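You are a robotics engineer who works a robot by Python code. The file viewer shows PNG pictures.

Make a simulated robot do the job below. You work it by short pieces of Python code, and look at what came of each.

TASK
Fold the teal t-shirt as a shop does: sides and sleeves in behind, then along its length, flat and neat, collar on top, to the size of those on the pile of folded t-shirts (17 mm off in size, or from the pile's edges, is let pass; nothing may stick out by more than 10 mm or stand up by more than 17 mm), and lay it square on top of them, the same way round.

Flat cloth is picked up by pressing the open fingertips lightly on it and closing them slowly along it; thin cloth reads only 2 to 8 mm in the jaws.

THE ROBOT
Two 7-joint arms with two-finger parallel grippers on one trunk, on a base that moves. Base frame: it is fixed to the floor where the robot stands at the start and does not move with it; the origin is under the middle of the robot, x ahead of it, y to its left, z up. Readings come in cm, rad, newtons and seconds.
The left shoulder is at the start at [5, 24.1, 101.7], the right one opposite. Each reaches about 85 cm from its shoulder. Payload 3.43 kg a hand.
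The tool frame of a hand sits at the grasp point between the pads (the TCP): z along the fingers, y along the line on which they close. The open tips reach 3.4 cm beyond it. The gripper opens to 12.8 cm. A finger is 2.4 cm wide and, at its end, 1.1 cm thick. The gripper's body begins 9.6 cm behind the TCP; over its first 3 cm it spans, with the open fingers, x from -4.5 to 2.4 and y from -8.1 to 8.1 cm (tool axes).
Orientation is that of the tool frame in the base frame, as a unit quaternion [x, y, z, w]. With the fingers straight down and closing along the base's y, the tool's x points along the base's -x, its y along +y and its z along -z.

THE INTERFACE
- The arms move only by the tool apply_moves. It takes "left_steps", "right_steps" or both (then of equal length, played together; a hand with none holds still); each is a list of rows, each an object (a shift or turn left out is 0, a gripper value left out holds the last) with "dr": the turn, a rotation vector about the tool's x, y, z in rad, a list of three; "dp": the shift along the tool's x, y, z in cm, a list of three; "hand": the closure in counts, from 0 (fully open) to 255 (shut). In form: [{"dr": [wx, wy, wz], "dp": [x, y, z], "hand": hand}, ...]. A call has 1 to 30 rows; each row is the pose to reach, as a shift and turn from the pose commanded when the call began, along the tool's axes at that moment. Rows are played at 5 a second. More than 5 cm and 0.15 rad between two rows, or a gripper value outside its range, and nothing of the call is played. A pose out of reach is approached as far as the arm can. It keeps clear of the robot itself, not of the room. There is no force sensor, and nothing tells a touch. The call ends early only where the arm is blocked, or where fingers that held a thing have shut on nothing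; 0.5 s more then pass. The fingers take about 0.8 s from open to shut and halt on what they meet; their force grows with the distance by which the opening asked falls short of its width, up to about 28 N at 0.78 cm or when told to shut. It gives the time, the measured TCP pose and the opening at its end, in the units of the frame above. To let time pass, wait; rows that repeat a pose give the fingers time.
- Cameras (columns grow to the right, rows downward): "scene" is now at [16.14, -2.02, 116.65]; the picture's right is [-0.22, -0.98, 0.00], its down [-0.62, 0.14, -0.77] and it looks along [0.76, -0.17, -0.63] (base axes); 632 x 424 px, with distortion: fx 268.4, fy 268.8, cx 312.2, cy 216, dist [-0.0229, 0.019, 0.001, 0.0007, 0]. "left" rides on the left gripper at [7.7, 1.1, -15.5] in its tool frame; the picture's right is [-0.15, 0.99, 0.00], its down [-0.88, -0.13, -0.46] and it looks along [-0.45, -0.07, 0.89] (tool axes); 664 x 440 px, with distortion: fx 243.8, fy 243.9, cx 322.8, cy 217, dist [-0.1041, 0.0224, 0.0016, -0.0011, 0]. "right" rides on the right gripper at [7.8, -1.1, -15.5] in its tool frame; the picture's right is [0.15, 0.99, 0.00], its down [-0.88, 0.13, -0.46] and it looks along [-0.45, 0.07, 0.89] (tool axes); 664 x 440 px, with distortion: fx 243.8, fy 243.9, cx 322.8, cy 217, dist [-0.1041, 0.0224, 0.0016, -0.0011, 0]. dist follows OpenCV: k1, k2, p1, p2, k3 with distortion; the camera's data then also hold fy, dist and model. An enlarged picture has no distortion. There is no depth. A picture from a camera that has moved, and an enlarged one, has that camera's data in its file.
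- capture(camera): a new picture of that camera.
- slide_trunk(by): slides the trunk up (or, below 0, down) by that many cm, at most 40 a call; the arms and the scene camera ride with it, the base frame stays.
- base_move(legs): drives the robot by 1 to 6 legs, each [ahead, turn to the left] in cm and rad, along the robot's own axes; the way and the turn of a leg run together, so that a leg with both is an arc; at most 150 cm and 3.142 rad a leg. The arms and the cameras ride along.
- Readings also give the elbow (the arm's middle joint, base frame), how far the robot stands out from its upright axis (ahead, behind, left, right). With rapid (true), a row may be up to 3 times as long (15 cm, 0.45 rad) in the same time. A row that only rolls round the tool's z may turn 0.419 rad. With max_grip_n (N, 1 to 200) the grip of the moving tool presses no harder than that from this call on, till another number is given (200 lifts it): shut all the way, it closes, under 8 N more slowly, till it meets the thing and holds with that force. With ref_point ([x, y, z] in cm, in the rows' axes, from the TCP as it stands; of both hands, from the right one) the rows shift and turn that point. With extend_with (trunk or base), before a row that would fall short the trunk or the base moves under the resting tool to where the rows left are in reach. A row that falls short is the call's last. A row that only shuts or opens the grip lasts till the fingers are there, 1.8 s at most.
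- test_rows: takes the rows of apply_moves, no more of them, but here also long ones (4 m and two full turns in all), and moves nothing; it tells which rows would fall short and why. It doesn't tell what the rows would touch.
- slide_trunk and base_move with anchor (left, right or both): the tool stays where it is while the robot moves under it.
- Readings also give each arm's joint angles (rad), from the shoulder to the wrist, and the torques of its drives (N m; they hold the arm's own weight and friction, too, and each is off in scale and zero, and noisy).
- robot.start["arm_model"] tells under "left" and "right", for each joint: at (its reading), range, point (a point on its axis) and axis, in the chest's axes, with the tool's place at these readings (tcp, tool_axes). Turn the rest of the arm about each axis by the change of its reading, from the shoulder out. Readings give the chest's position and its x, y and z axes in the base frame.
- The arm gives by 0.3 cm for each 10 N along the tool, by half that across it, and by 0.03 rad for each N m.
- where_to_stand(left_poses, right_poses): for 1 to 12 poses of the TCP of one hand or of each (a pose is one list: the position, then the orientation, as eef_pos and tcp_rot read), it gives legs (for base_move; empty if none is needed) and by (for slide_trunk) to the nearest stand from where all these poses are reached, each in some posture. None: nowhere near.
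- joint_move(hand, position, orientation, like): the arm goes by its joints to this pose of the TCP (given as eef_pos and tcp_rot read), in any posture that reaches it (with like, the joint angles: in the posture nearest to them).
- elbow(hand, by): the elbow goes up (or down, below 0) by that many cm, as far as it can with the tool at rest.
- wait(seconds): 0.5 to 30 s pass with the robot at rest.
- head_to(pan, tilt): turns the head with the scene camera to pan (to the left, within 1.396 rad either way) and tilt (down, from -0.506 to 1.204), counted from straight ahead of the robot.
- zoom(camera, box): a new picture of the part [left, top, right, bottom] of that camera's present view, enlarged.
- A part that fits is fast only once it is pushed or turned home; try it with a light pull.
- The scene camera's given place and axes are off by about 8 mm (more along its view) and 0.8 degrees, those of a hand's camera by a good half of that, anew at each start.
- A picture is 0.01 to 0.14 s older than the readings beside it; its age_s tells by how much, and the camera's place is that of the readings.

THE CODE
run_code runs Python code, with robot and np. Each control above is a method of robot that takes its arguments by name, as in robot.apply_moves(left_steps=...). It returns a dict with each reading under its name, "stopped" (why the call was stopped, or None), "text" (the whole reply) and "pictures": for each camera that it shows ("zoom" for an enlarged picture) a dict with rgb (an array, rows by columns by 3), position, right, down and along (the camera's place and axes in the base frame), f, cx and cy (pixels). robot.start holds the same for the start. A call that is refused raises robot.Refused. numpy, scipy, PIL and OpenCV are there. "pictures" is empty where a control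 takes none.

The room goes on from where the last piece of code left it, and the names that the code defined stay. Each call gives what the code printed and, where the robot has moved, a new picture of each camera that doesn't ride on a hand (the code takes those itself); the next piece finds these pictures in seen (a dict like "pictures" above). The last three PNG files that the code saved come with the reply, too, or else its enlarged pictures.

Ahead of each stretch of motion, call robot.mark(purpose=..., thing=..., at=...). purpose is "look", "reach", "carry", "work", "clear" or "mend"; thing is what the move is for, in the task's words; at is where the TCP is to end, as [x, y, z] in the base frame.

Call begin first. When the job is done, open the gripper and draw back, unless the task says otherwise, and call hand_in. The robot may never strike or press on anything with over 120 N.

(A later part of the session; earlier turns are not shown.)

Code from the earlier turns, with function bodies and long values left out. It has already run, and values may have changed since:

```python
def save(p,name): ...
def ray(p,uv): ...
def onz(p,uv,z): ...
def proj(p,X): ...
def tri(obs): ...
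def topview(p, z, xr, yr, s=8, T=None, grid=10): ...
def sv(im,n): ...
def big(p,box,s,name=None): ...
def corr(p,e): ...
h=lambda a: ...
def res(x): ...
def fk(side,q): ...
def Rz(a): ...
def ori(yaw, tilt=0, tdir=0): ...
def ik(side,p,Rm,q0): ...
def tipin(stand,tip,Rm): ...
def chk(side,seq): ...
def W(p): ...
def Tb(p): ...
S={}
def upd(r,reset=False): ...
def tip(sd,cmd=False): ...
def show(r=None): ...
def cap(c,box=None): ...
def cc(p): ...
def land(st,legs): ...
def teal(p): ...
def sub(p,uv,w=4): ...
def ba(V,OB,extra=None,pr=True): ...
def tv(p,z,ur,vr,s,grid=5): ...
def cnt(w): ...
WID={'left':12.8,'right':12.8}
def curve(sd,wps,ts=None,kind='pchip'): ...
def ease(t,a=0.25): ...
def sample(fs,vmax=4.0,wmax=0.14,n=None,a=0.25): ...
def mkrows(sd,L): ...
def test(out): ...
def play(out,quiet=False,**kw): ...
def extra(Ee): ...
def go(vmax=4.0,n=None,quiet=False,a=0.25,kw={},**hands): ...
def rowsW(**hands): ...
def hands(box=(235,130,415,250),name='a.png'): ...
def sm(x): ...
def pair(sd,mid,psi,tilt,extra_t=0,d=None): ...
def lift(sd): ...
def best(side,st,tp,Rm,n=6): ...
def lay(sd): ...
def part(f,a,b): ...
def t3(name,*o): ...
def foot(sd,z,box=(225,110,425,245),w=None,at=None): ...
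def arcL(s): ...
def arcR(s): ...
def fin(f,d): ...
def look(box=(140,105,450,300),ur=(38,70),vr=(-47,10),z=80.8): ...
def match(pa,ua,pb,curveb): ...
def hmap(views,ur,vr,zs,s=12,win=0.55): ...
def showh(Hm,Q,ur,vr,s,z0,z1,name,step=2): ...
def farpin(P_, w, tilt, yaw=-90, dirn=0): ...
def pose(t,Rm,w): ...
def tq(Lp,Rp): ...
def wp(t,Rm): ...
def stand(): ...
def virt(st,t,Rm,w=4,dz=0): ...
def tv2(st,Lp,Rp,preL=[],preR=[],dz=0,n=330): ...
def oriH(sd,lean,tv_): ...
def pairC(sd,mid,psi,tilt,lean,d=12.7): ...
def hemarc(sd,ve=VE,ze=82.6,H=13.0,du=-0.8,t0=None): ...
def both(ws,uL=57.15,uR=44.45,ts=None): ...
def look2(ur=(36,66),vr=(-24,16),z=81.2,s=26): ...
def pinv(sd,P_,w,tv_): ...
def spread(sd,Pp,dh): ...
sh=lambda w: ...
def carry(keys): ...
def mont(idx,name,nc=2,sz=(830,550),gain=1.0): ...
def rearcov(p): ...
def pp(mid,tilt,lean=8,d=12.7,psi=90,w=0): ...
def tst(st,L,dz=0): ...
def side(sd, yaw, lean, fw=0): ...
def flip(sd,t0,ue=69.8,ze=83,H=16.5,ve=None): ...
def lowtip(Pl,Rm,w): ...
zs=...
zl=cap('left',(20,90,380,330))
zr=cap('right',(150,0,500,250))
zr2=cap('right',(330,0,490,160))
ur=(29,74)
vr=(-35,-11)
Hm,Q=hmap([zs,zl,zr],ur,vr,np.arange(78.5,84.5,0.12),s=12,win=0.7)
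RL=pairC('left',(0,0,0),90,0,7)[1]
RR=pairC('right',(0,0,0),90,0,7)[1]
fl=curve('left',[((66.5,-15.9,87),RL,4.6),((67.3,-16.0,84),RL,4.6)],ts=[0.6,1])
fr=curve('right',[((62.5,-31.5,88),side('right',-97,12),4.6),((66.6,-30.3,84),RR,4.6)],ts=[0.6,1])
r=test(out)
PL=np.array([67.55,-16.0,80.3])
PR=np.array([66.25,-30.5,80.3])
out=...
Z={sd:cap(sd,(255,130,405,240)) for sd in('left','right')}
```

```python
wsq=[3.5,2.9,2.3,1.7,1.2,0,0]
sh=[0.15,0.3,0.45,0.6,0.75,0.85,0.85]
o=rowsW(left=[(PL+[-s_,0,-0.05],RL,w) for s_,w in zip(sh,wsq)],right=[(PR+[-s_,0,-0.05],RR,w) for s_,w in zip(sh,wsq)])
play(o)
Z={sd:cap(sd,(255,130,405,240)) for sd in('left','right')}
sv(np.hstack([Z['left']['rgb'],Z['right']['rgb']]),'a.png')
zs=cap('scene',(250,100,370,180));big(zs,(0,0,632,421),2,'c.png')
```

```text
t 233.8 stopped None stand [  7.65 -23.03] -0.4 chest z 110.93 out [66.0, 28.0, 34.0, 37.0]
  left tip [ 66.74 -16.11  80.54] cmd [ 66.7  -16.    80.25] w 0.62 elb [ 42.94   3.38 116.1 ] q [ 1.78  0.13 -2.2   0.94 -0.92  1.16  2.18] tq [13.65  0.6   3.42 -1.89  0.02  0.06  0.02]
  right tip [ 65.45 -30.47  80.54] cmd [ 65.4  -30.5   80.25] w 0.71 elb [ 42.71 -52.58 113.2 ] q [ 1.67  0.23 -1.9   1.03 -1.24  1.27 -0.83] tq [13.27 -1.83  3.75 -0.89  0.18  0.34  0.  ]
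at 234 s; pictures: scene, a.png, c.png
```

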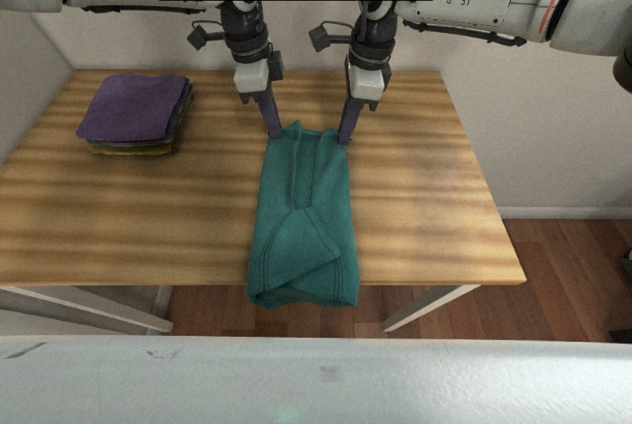

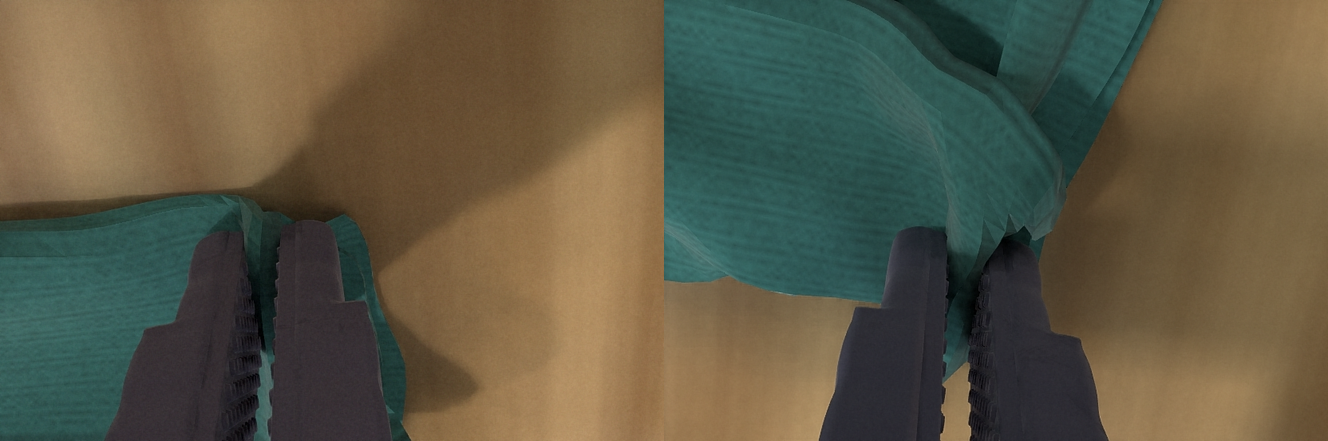

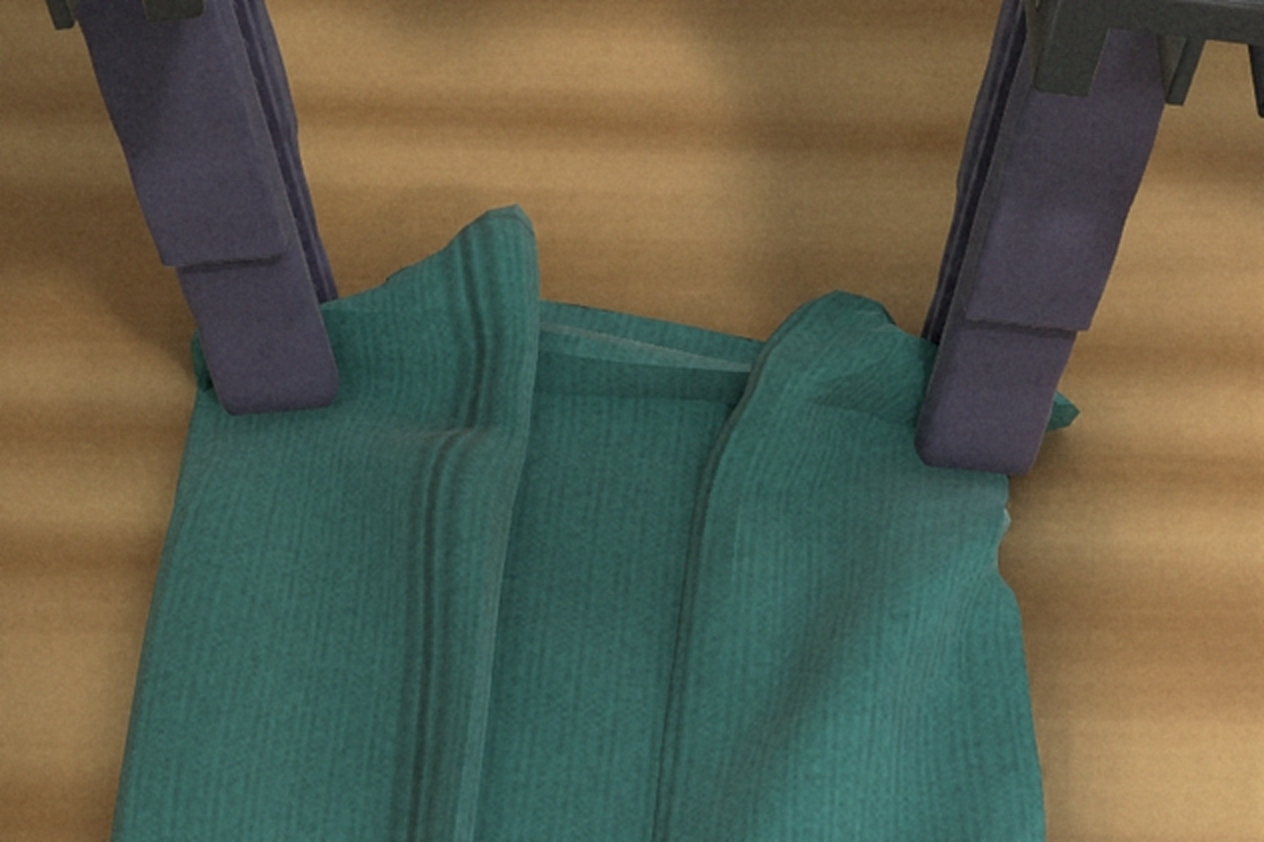

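```python
def diag(sd,T_,az):
    return ori(270-az,T_,-az) if sd=='left' else ori(-90+az,T_,az)
def pq(ul,vl,ur_,vr_,z,T_,az,w=0):
    return ((ul,vl,z),diag('left',T_,az),w),((ur_,vr_,z),diag('right',T_,az),w)
for u0 in (-6,-10,-14):
  for dz in (0,-8):
    for az in (30,42):
        st=(u0,-23,0)
        Lq=[pq(43,-15,42,-29.7,92,20,18),pq(36,-15,35,-29.7,83,42,15),pq(31,-14,30,-31,86,45,az*.8),pq(27.5,-12,26.5,-33,80,60,az),pq(33,-16,32.5,-29,79.5,60,az)]
        print(u0,dz,az,tv2(st,[x[0] for x in Lq],[x[1] for x in Lq],dz=dz,n=260))
```

```text
-6 0 30 left hand would fall short: row 3, 4, 5 (row 3: joint 4 at its end (1 is at the shoulder); short by 4.6 cm and 0.14 rad; another p | right hand would fall short: row 3, 4, 5 (row 3: joint 4 at its end (1 is at the shoulder); short by 4.9 cm and 0.14 rad; another 
-6 0 42 left hand would fall short: row 3, 4, 5 (row 3: joint 4 at its end (1 is at the shoulder); short by 4.7 cm and 0.262 rad; another  | right hand would fall short: row 3, 4, 5 (row 3: joint 4 at its end (1 is at the shoulder); short by 5.0 cm and 0.279 rad; another
-6 -8 30 left hand would fall short: row 3, 4, 5 (row 3: joint 4, 7 at its end (1 is at the shoulder); short by 5.7 cm and 0.157 rad; the l | right hand would fall short: row 3, 4, 5 (row 3: joint 4 at its end (1 is at the shoulder); short by 6.0 cm and 0.175 rad; the las
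-6 -8 42 left hand would fall short: row 3, 4, 5 (row 3: joint 4, 7 at its end (1 is at the shoulder); short by 5.7 cm and 0.332 rad; the l | right hand would fall short: row 3, 4, 5 (row 3: joint 4 at its end (1 is at the shoulder); short by 5.9 cm and 0.332 rad; the las
-10 0 30 left hand would fall short: row 3, 4, 5 (row 3: joint 4 at its end (1 is at the shoulder); short by 1.5 cm and 0.035 rad; another  | right hand would fall short: row 3, 4, 5 (row 3: joint 4 at its end (1 is at the shoulder); short by 2.0 cm and 0.052 rad; another
-10 0 42 left hand would fall short: row 3, 4 (row 3: joint 4 at its end (1 is at the shoulder); short by 1.1 cm and 0.052 rad; another pos | right hand would fall short: row 3, 4, 5 (row 3: joint 4 at its end (1 is at the shoulder); short by 1.9 cm and 0.105 rad; another
-10 -8 30 left hand would fall short: row 3, 4, 5 (row 3: joint 4 at its end (1 is at the shoulder); short by 2.3 cm and 0.07 rad; the last  | right hand would fall short: row 3, 4, 5 (row 3: joint 4 at its end (1 is at the shoulder); short by 2.8 cm and 0.07 rad; the last
-10 -8 42 left hand would fall short: row 3, 4, 5 (row 3: joint 4 at its end (1 is at the shoulder); short by 2.1 cm and 0.105 rad; another  | right hand would fall short: row 3, 4, 5 (row 3: joint 4 at its end (1 is at the shoulder); short by 2.8 cm and 0.14 rad; another 
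-14 0 30 left hand would fall short: row 4, 5 (row 4: joint 4, 5 at its end (1 is at the shoulder); short by 4.8 cm and 0.175 rad; another  | right hand would fall short: row 4, 5 (row 4: joint 4, 5 at its end (1 is at the shoulder); short by 5.5 cm and 0.192 rad; another
-14 0 42 every row is in reach
-14 -8 30 left hand would fall short: row 4, 5 (row 4: joint 4 at its end (1 is at the shoulder); short by 6.8 cm and 0.227 rad; another pos | right hand would fall short: row 4, 5 (row 4: joint 4 at its end (1 is at the shoulder); short by 7.4 cm and 0.262 rad; another po
-14 -8 42 left hand would fall short: row 4 (row 4: joint 4 at its end (1 is at the shoulder); short by 5.1 cm and 0.192 rad; another postur | right hand would fall short: row 4, 5 (row 4: joint 4 at its end (1 is at the shoulder); short by 6.4 cm and 0.244 rad; another po
at 234 s; pictures: scene
```

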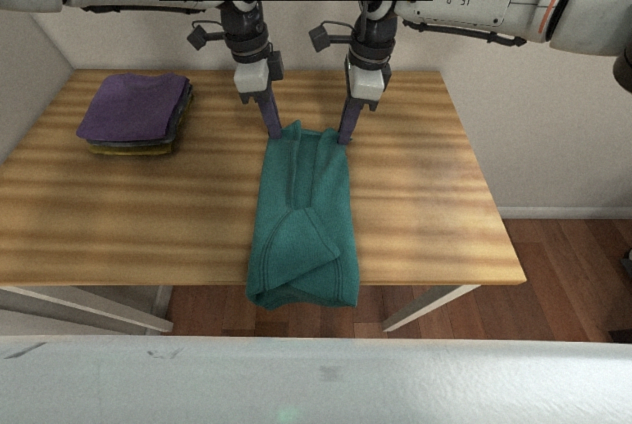

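```python
for u0 in (-16,-19,-22):
  for dz in (0,4):
    for az in (22,30,38):
        st=(u0,-23,0)
        Lq=[pq(46,-15,45,-29.7,92,12,10),pq(36,-15,35,-29.7,83,42,15),pq(31,-14,30,-31,86,45,az*.8),pq(27.5,-12,26.5,-33,80,60,az),pq(33,-16,32.5,-29,79.5,60,az)]
        print(u0,dz,az,tv2(st,[x[0] for x in Lq],[x[1] for x in Lq],dz=dz,n=230))
```

```text
-16 0 22 left hand would fall short: row 4, 5 (row 4: joint 5, 7 at its end (1 is at the shoulder); short by 5.0 cm and 0.17 | right hand would fall short: row 4, 5 (row 4: joint 5 at its end (1 is at the shoulder); short by 5.1 cm and 0.175 
-16 0 30 right hand would fall short: row 4, 5 (row 4: joint 5 at its end (1 is at the shoulder); short by 5.0 cm and 0.175 
-16 0 38 every row is in reach
-16 4 22 left hand would fall short: row 4, 5 (row 4: joint 5, 7 at its end (1 is at the shoulder); short by 6.4 cm and 0.22 | right hand would fall short: row 4, 5 (row 4: joint 5 at its end (1 is at the shoulder); short by 6.4 cm and 0.227 
-16 4 30 left hand would fall short: row 4, 5 (row 4: joint 5 at its end (1 is at the shoulder); short by 5.8 cm and 0.209 r | right hand would fall short: row 4, 5 (row 4: joint 5 at its end (1 is at the shoulder); short by 6.5 cm and 0.227 
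-16 4 38 every row is in reach
-19 0 22 left hand would fall short: row 4, 5 (row 4: joint 5, 7 at its end (1 is at the shoulder); short by 4.4 cm and 0.15 | right hand would fall short: row 4, 5 (row 4: joint 5 at its end (1 is at the shoulder); short by 4.6 cm and 0.157 
-19 0 30 every row is in reach
-19 0 38 every row is in reach
-19 4 22 left hand would fall short: row 4, 5 (row 4: joint 5, 7 at its end (1 is at the shoulder); short by 5.8 cm and 0.20 | right hand would fall short: row 4, 5 (row 4: joint 5 at its end (1 is at the shoulder); short by 6.0 cm and 0.209 
-19 4 30 right hand would fall short: row 4, 5 (row 4: joint 5 at its end (1 is at the shoulder); short by 5.8 cm and 0.209 
-19 4 38 every row is in reach
-22 0 22 left hand would fall short: row 4, 5 (row 4: joint 5 at its end (1 is at the shoulder); short by 3.9 cm and 0.14 ra | right hand would fall short: row 4, 5 (row 4: joint 5 at its end (1 is at the shoulder); short by 4.1 cm and 0.14 r
-22 0 30 every row is in reach
-22 0 38 every row is in reach
-22 4 22 left hand would fall short: row 4, 5 (row 4: joint 5, 7 at its end (1 is at the shoulder); short by 5.2 cm and 0.17 | right hand would fall short: row 4, 5 (row 4: joint 5 at its end (1 is at the shoulder); short by 5.5 cm and 0.192 
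-22 4 30 every row is in reach
-22 4 38 every row is in reach
at 234 s; pictures: scene
```

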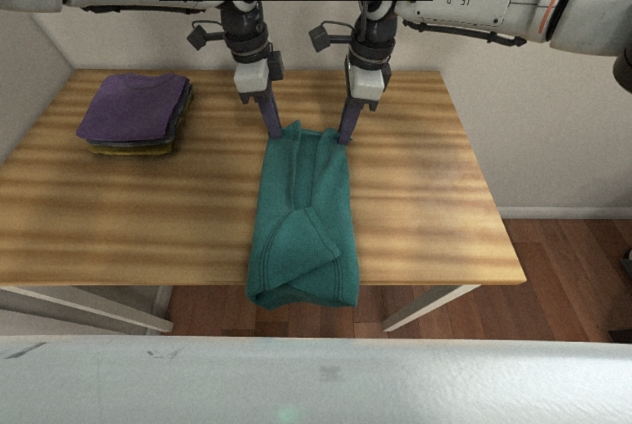

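```python
robot.mark(purpose='work',thing='teal t-shirt, fold along its length',at=list(W((33,-22.4,85))))
tl=tip('left');tr=tip('right');print(tl,tr)
EL=np.array([36.0,-15.1,82.9]);ER=np.array([35.0,-29.7,82.9])
def hem2(sd,H=11.8):
    t0=(np.array([66.7,-16.0,80.3]) if sd=='left' else np.array([65.4,-30.5,80.3]));t1=EL if sd=='left' else ER
    def f(s):
        th=np.pi*s;k=(1-np.cos(th))/2*0.85+0.15*s
        t=t0+(t1-t0)*k;t[2]+=H*np.sin(th)
        return t,pairC(sd,(0,0,0),90,44*s**1.4,7+3*s)[1],0
    return f
fh={sd:hem2(sd) for sd in('left','right')}
out=sample({sd:part(fh[sd],0,0.56) for sd in fh},vmax=2.4,a=0.2);r=test(out)
if 'every row' in r['text']:
    play(out)
    zs=cap('scene',(200,90,420,330));big(zs,(0,0,632,421),2,'c.png')
    pl=cap('left',(200,80,460,260));pr=cap('right',(200,40,460,260));sv(np.hstack([pl['rgb'],pr['rgb']]),'a.png')
```

```text
[ 66.74 -16.11  80.54] [ 65.45 -30.47  80.54]
TEST 15 rows: every row is in reach
t 237.8 stopped None stand [  7.65 -23.03] -0.4 chest z 110.86 out [43.0, 28.0, 42.0, 46.0]
  left tip [ 48.58 -15.45  93.43] cmd [ 48.63 -15.47  93.42] w 0.53 elb [ 29.16  11.64 134.8 ] q [ 2.58  0.4  -2.34  2.21 -1.23  0.73  3.  ] tq [ 8.34  0.53  4.47 -3.75 -0.2  -0.08 -0.07]
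  right tip [ 47.51 -29.96  93.44] cmd [ 47.51 -30.03  93.42] w 0.65 elb [ 34.53 -63.03 125.5 ] q [ 2.17  0.59 -1.89  2.23 -1.5   1.15  0.02] tq [ 9.04 -2.21  5.49 -2.94 -0.33 -0.1  -0.06]
at 238 s; pictures: scene, c.png, a.png
```

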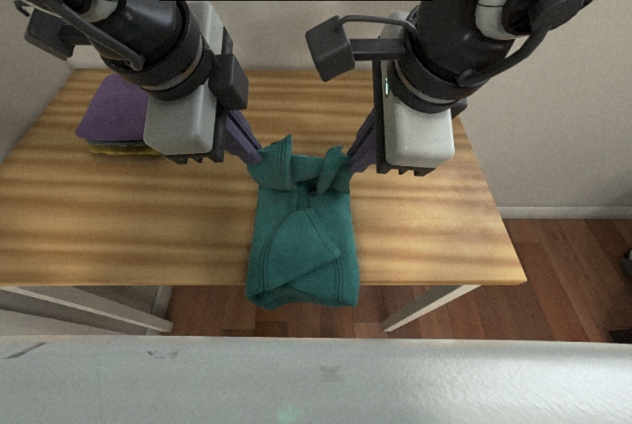

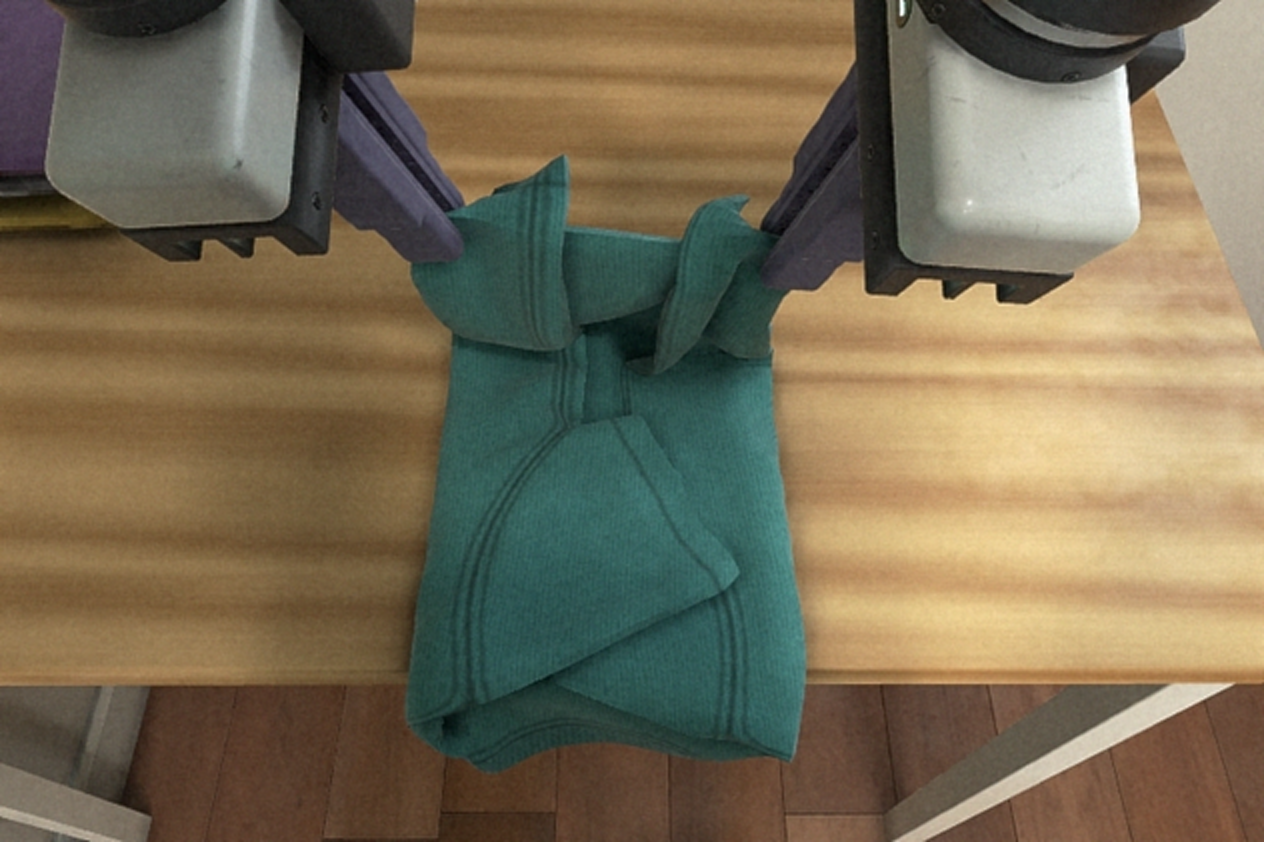

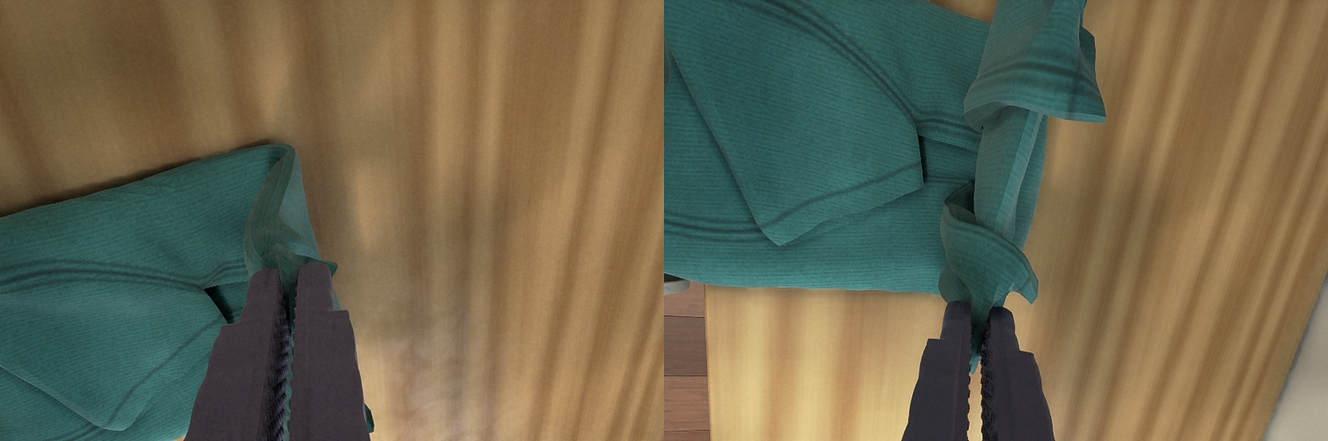

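```python
cl,cr=S['cleft'],S['cright']
r=robot.base_move(legs=[[-26.5,0.005]],anchor='both');upd(r,True);show();print(r['text'][:200] if r['stopped'] else '')
WID['left']=WID['right']=0
if not r['stopped']:
    out=sample({sd:part(fh[sd],0.56,0.97) for sd in fh},vmax=2.2,a=0.25);r=test(out)
    if 'every row' in r['text']:
        play(out)
        ps=cap('scene');c=proj(cc(ps),[W([u,v,81]) for u in (26,56) for v in (-38,-7)]);lo=c.min(0);hi=c.max(0);print(lo,hi)
        zs=cap('scene',(lo[0],lo[1],hi[0],hi[1]));big(zs,(0,0,632,421),2,'c.png')
        pl=cap('left',(200,60,460,260));pr=cap('right',(200,40,460,260));sv(np.hstack([pl['rgb'],pr['rgb']]),'a.png')
```

```text
t 243.9 stopped None stand [-19.26 -23.08] -0.3 chest z 110.86 out [70.0, 28.0, 35.0, 37.0]
  left tip [ 48.51 -15.76  93.4 ] cmd [ 48.51 -15.76  93.4 ] w 0.53 elb [ 14.45   4.47 122.3 ] q [ 1.99  0.17 -2.18  0.97 -1.01  1.04  2.2 ] tq [16.58  0.74  4.4  -3.4  -0.22 -0.56  0.02]
  right tip [ 47.34 -30.28  93.41] cmd [ 47.34 -30.28  93.41] w 0.65 elb [ 15.   -53.23 118.8 ] q [ 1.85  0.26 -1.84  1.04 -1.36  1.19 -0.83] tq [16.11 -1.12  5.38 -2.14 -0.17 -0.34  0.  ]

TEST 12 rows: every row is in reach
t 246.7 stopped None stand [-19.27 -23.08] -0.3 chest z 110.95 out [57.0, 28.0, 48.0, 45.0]
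  left tip [ 36.16 -15.12  84.  ] cmd [ 36.2  -15.11  83.99] w 0.5 elb [ 10.59  18.55 104.4 ] q [ 1.31  0.67 -1.52  2.04 -2.51  1.27  3.  ] tq [11.85  0.5   6.82  1.57 -0.73 -0.29  0.03]
  right tip [ 35.17 -29.65  83.98] cmd [ 35.19 -29.71  83.99] w 0.65 elb [ 12.78 -60.86 117.  ] q [ 1.82  0.51 -2.1   2.05 -2.42  1.01  0.28] tq [11.87 -1.97  5.8  -0.7  -0.69  0.25 -0.01]
[223.9   87.47] [384.94 185.14]
at 247 s; pictures: scene, c.png, a.png
```

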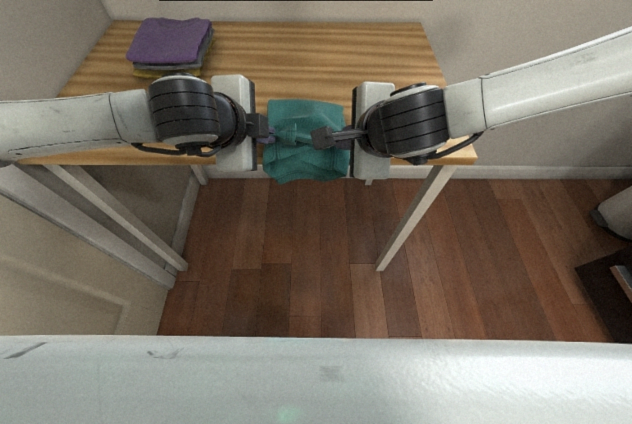

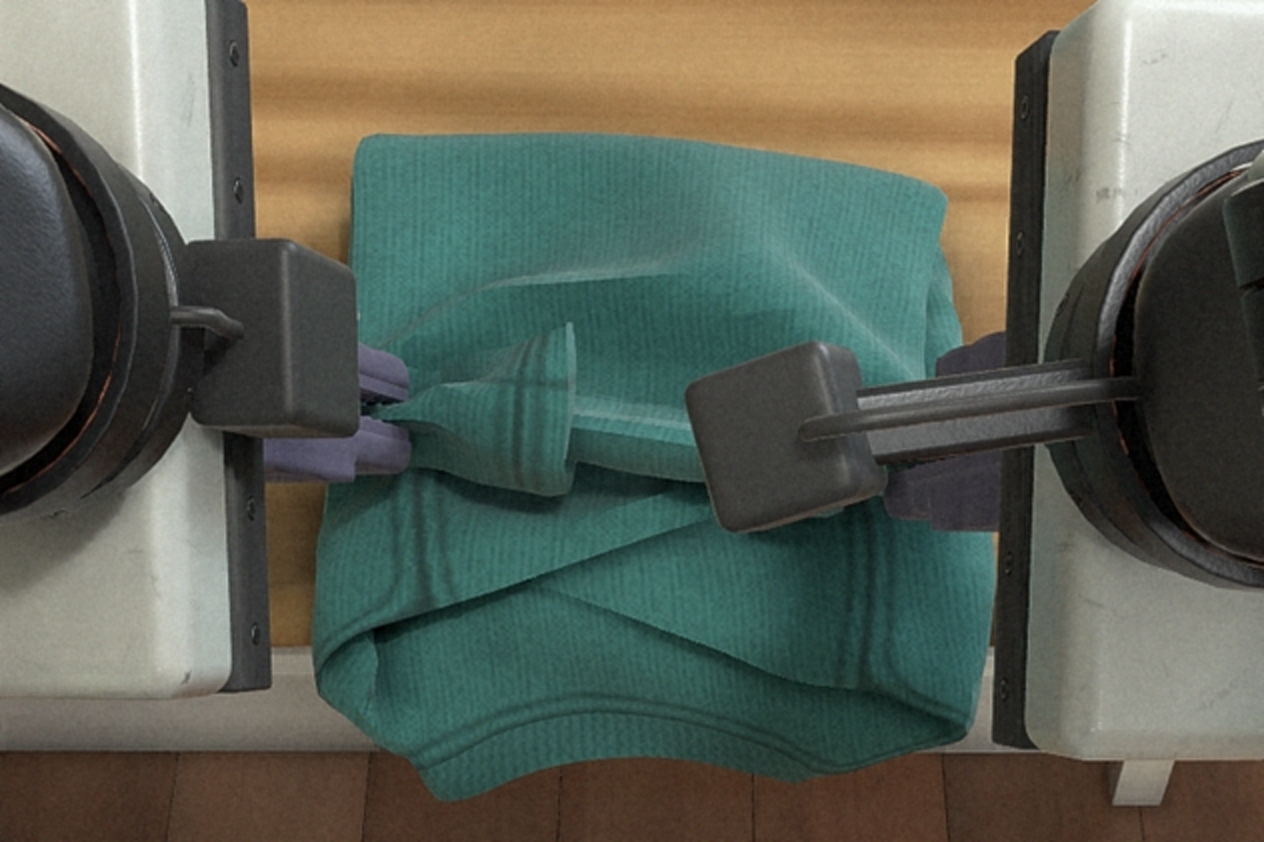

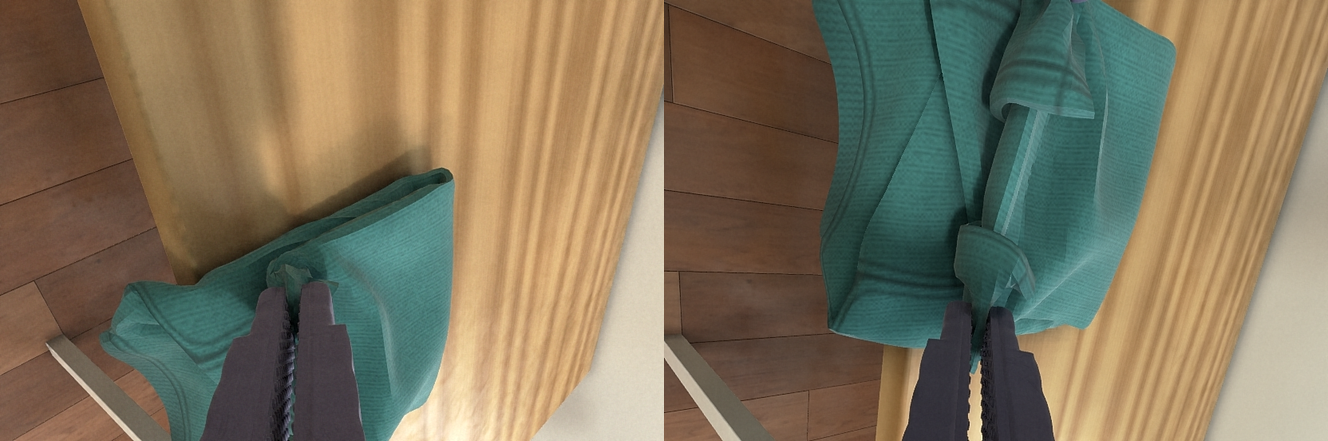

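```python
def T3(nm,*obs):
    X,e=tri([(cc(p),uv) for p,uv in obs]);print(nm,Tb(X).round(2),e);return Tb(X)
T3('crestL',(zs,h((365,138))),(pr,(1172-664,42)),(pl,(451,174)))
T3('crestR',(zs,h((945,196))),(pr,(1088-664,326)))
T3('shR',(zs,h((968,732))),(pr,(830-664,331)))
T3('tipR',(zs,h((805,780))),(pr,(822-664,255)))
T3('shL',(zs,h((318,685))),(pl,(127,287)))
T3('tipL',(zs,h((445,800))),(pl,(101,345)))
T3('flapL',(zs,h((570,323))),(pr,(1094-664,118)))
print('edge',Tb(onz(cc(pl),[(130,130)],79.8)[0]),Tb(onz(cc(pr),[(882-664,400)],79.8)[0]),Tb(onz(cc(zs),[h((290,647))],79.8)[0]))
zl=cap('left',(220,140,400,260));zr=cap('right',(240,100,420,240))
sv(np.vstack([big(zl,(0,0,664,441),2),big(zr,(0,0,664,441),2)]),'a.png')
```

```text
crestL [ 48.79 -13.71  82.81] [0.31, 0.23, 0.11]
crestR [ 46.79 -30.75  82.69] [0.24, 0.24]
shR [ 31.49 -31.46  77.18] [0.15, 0.15]
tipR [ 32.21 -27.58  74.19] [0.59, 0.59]
shL [ 31.77 -13.58  78.4 ] [0.07, 0.07]
tipL [ 30.21 -16.94  75.62] [0.11, 0.11]
flapL [ 36.01 -20.79  87.3 ] [0.17, 0.17]
edge [33.5  -7.56 79.8 ] [ 33.36 -34.71  79.8 ] [ 31.96 -13.07  79.8 ]
at 247 s; pictures: a.png
```

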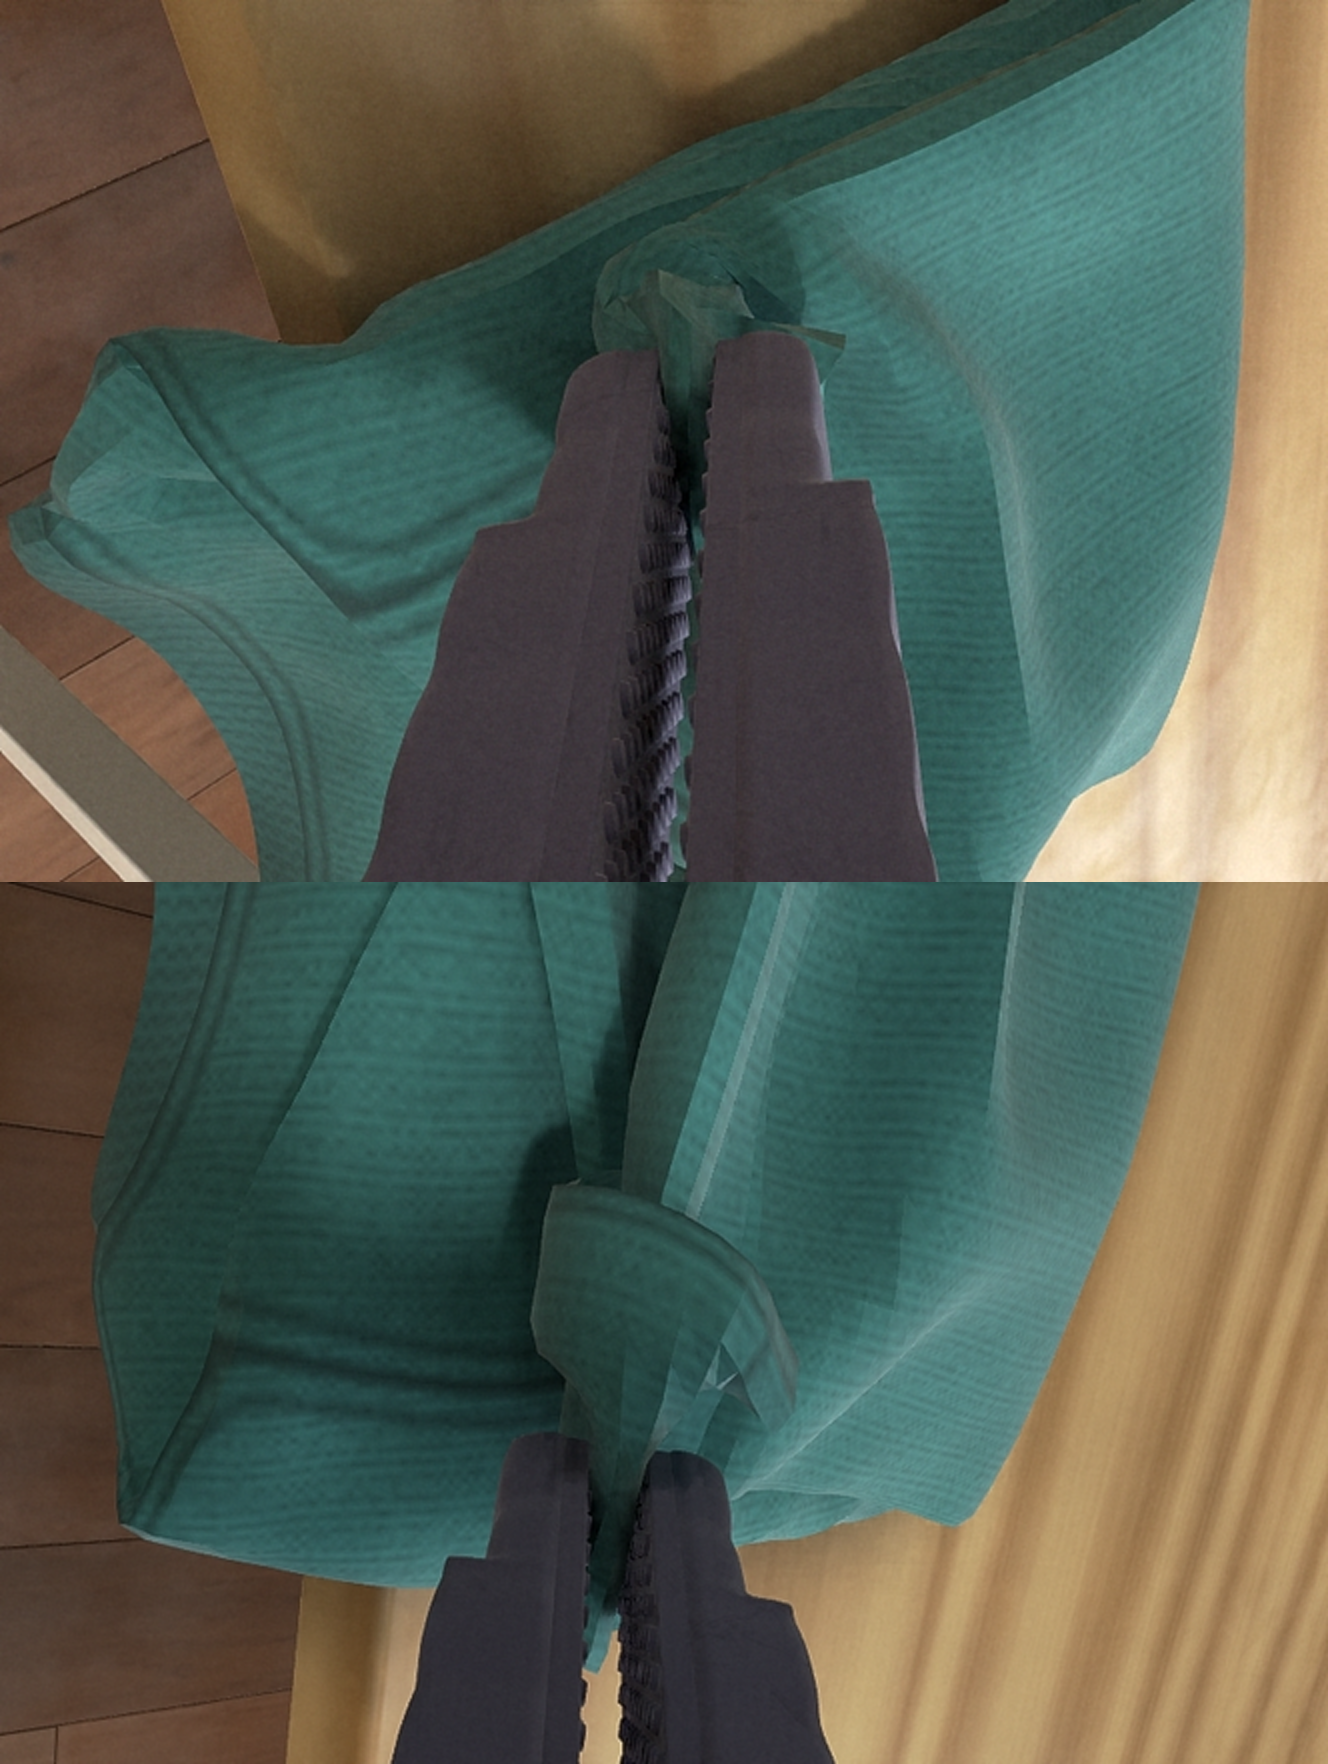

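```python
robot.mark(purpose='work',thing='teal t-shirt, smooth the hem',at=list(W((41,-22.4,89))))
def PC(sd,T_,ln): return pairC(sd,(0,0,0),90,T_,ln)[1]
A_={'left':np.array([36.9,-15.0,83.3]),'right':np.array([35.9,-29.7,83.1])}
play(sample({sd:curve(sd,[(A_[sd],PC(sd,41,10),0)]) for sd in A_},n=2),quiet=True)
play(rowsW(**{sd:[(A_[sd]+[0,0,0.2],PC(sd,41,10),2.4)] for sd in A_}),quiet=True)
fs={sd:curve(sd,[(A_[sd]+[-1.8,0,3.0],PC(sd,34,10),2.4),(A_[sd]+[0,-0.8*sg,6.2],PC(sd,18,10),2.2),(A_[sd]+[4.5,-1.6*sg,5],PC(sd,2,10),1.8)],ts=[0.3,0.62,1]) for sd,sg in(('left',1),('right',-1))}
out=sample(fs,vmax=2.5);r=test(out)
if 'every row' in r['text']:
    play(out)
    zs=cap('scene',(223,87,385,185));big(zs,(0,0,632,421),2,'c.png')
    zl=cap('left',(190,110,430,270));zr=cap('right',(190,80,430,240))
    sv(np.vstack([big(zl,(0,0,664,441),2),big(zr,(0,0,664,441),2)]),'a.png')
```

```text
TEST 9 rows: every row is in reach
t 251.3 stopped None stand [-19.27 -23.08] -0.3 chest z 110.93 out [67.0, 28.0, 36.0, 35.0]
  left tip [ 41.33 -16.66  88.33] cmd [ 41.4 -16.6  88.3] w 1.8 elb [ 16.49   5.45 109.7 ] q [ 1.51  0.21 -1.28  0.93 -1.67  1.62  2.27] tq [15.96  0.56  5.02  1.51  0.03 -0.25  0.02]
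  right tip [ 40.32 -28.08  88.12] cmd [ 40.4 -28.1  88.1] w 1.86 elb [ 15.82 -51.29 116.5 ] q [ 1.77  0.19 -1.85  0.97 -1.16  1.35 -0.86] tq [16.48 -0.78  4.86 -1.7   0.06 -0.15 -0.01]
at 251 s; pictures: scene, c.png, a.png
```

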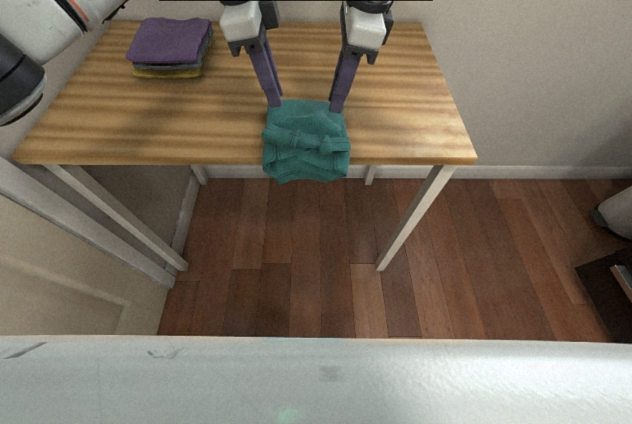

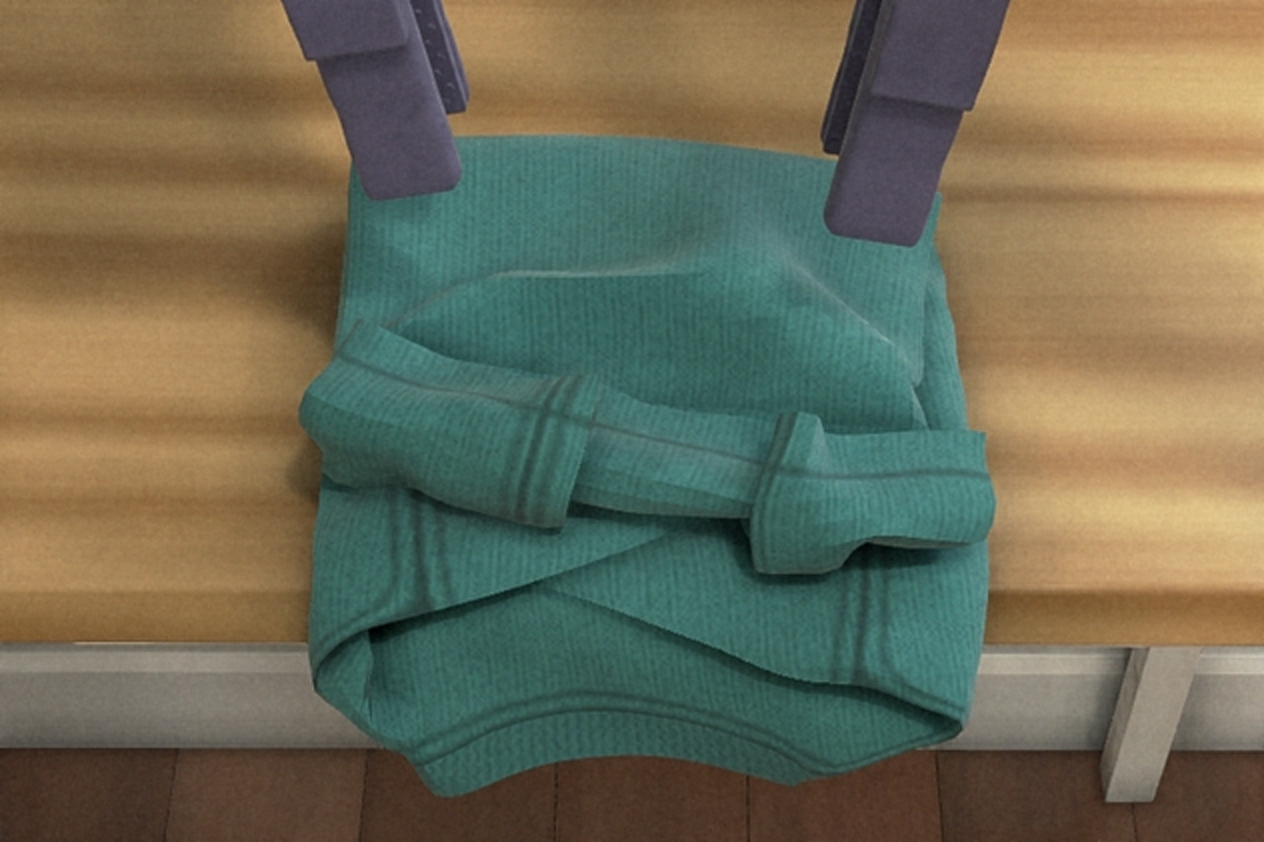

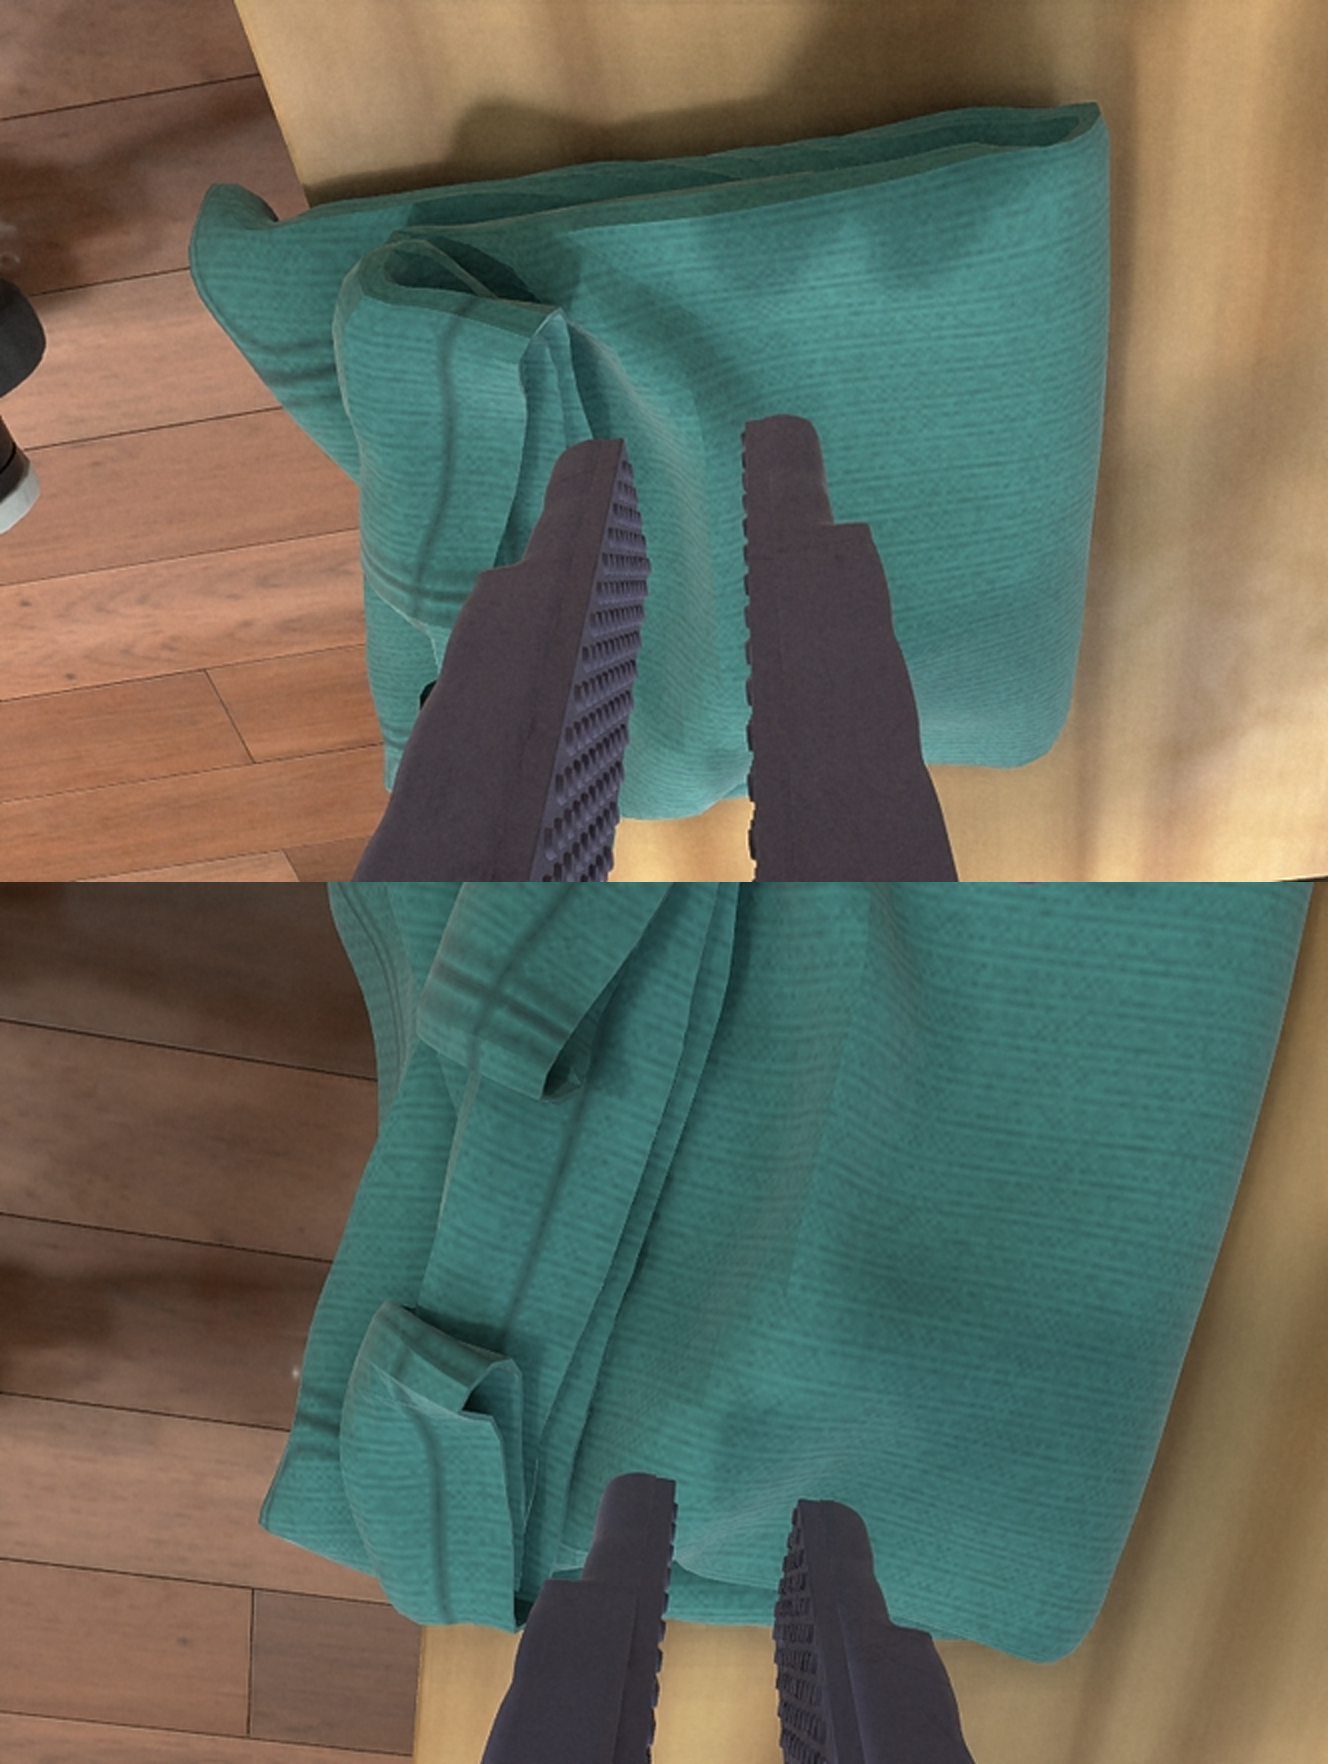

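```python
T3('Lcorner',(zs,h((360,322))),(zl,h((560,312))))
T3('Rcorner',(zs,h((985,432))),(zr,h((517,748))))
T3('Lflap',(zs,h((588,375))),(zr,h((546,214))))
T3('Rflap',(zs,h((785,413))),(zr,h((510,477))))
T3('crestL',(zs,h((365,140))),(zl,h((1103,125))))
T3('crestR',(zs,h((942,196))),(zr,h((1050,775))),(zl,h((1040,760))))
T3('shR',(zs,h((965,728))),(zr,h((260,641))))
ur=(30,52);vr=(-34,-11)
Hm,Q=hmap([zs,zl,zr],ur,vr,np.arange(79,86.5,0.12),s=20,win=0.55)
showh(Hm,Q,ur,vr,20,79.8,85.8,'b.png',1.5)
```

```text
Lcorner [ 39.29 -14.93  84.24] [0.03, 0.03]
Rcorner [ 36.81 -31.55  82.89] [0.06, 0.06]
Lflap [ 36.48 -21.28  85.02] [0.15, 0.15]
Rflap [ 36.23 -26.08  84.04] [0.15, 0.15]
crestL [ 49.65 -13.9   82.13] [0.05, 0.05]
crestR [ 48.76 -31.24  81.12] [0.09, 0.14, 0.08]
shR [ 30.35 -31.12  78.49] [0.08, 0.08]
at 251 s; pictures: b.png
```

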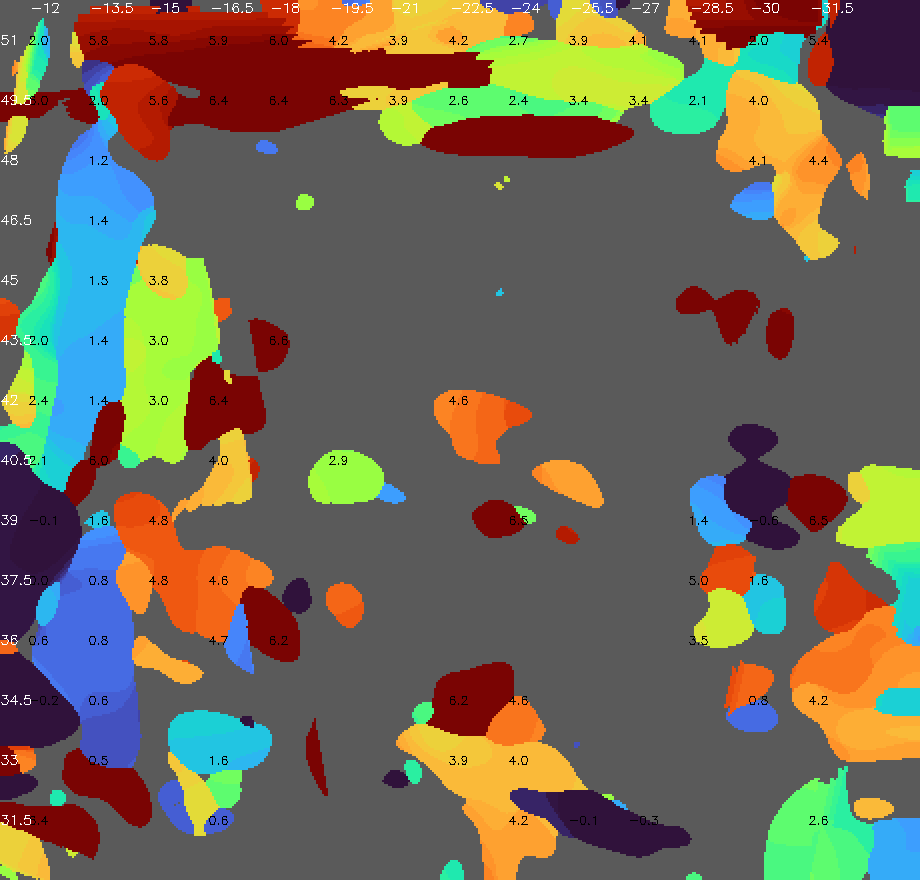

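```python
def pinu(sd,P_,w,dh,ln=10):
    T_=-np.degrees(np.arcsin(dh/(w+1.1)));Rm=PC(sd,T_,ln);y=Rm[:,1]*np.sign(Rm[0,1])
    return np.array(P_,float)-y*(w/2+0.55),Rm,w
PIN={'left':np.array([43.7,-16.6,81.1]),'right':np.array([42.0,-28.4,81.1])}
robot.mark(purpose='work',thing='teal t-shirt, smooth the hem',at=list(W((37,-22.4,84.5))))
fs={sd:curve(sd,[pinu(sd,PIN[sd]+[0,0,3],1.8,0.3),pinu(sd,PIN[sd],1.8,0.42)],ts=[0.55,1]) for sd in PIN}
out=sample(fs,vmax=1.8)
wl=[2.6,3.5,4.4,5.3,6.2,7.1,8.0,8.9,9.8,10.6,11.3,11.3]
def spr(sd):
    L=[]
    for w in wl:
        un=PIN[sd][0]-w-1.1
        L.append(pinu(sd,PIN[sd],w,np.interp(un,[30,31.5,33,34.5,38],[-0.9,-0.5,0.1,0.4,0.45])))
    return [(t,Rm,w*0.7+0.3*L[min(i+1,len(L)-1)][2]) for i,(t,Rm,w) in enumerate(L)]
o2=rowsW(left=spr('left'),right=spr('right'))
r=test({sd:out[sd]+o2[sd] for sd in out})
if 'every row' in r['text']:
    play(out);play(o2)
    zs=cap('scene',(223,87,385,195));big(zs,(0,0,632,421),2,'c.png')
    zl=cap('left',(160,110,480,290));zr=cap('right',(160,60,480,270))
    sv(np.vstack([big(zl,(0,0,664,441),2),big(zr,(0,0,664,441),2)]),'a.png')
```

```text
TEST 18 rows: left hand would fall short: row 5, 6 (row 5: the arm is stretched; short by 0.7 cm and 0.017 rad; another posture of the arm reaches the last pose; with extend_with the robot looks for a place from which the rows are in reach)
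at 251 s; pictures: scene
```

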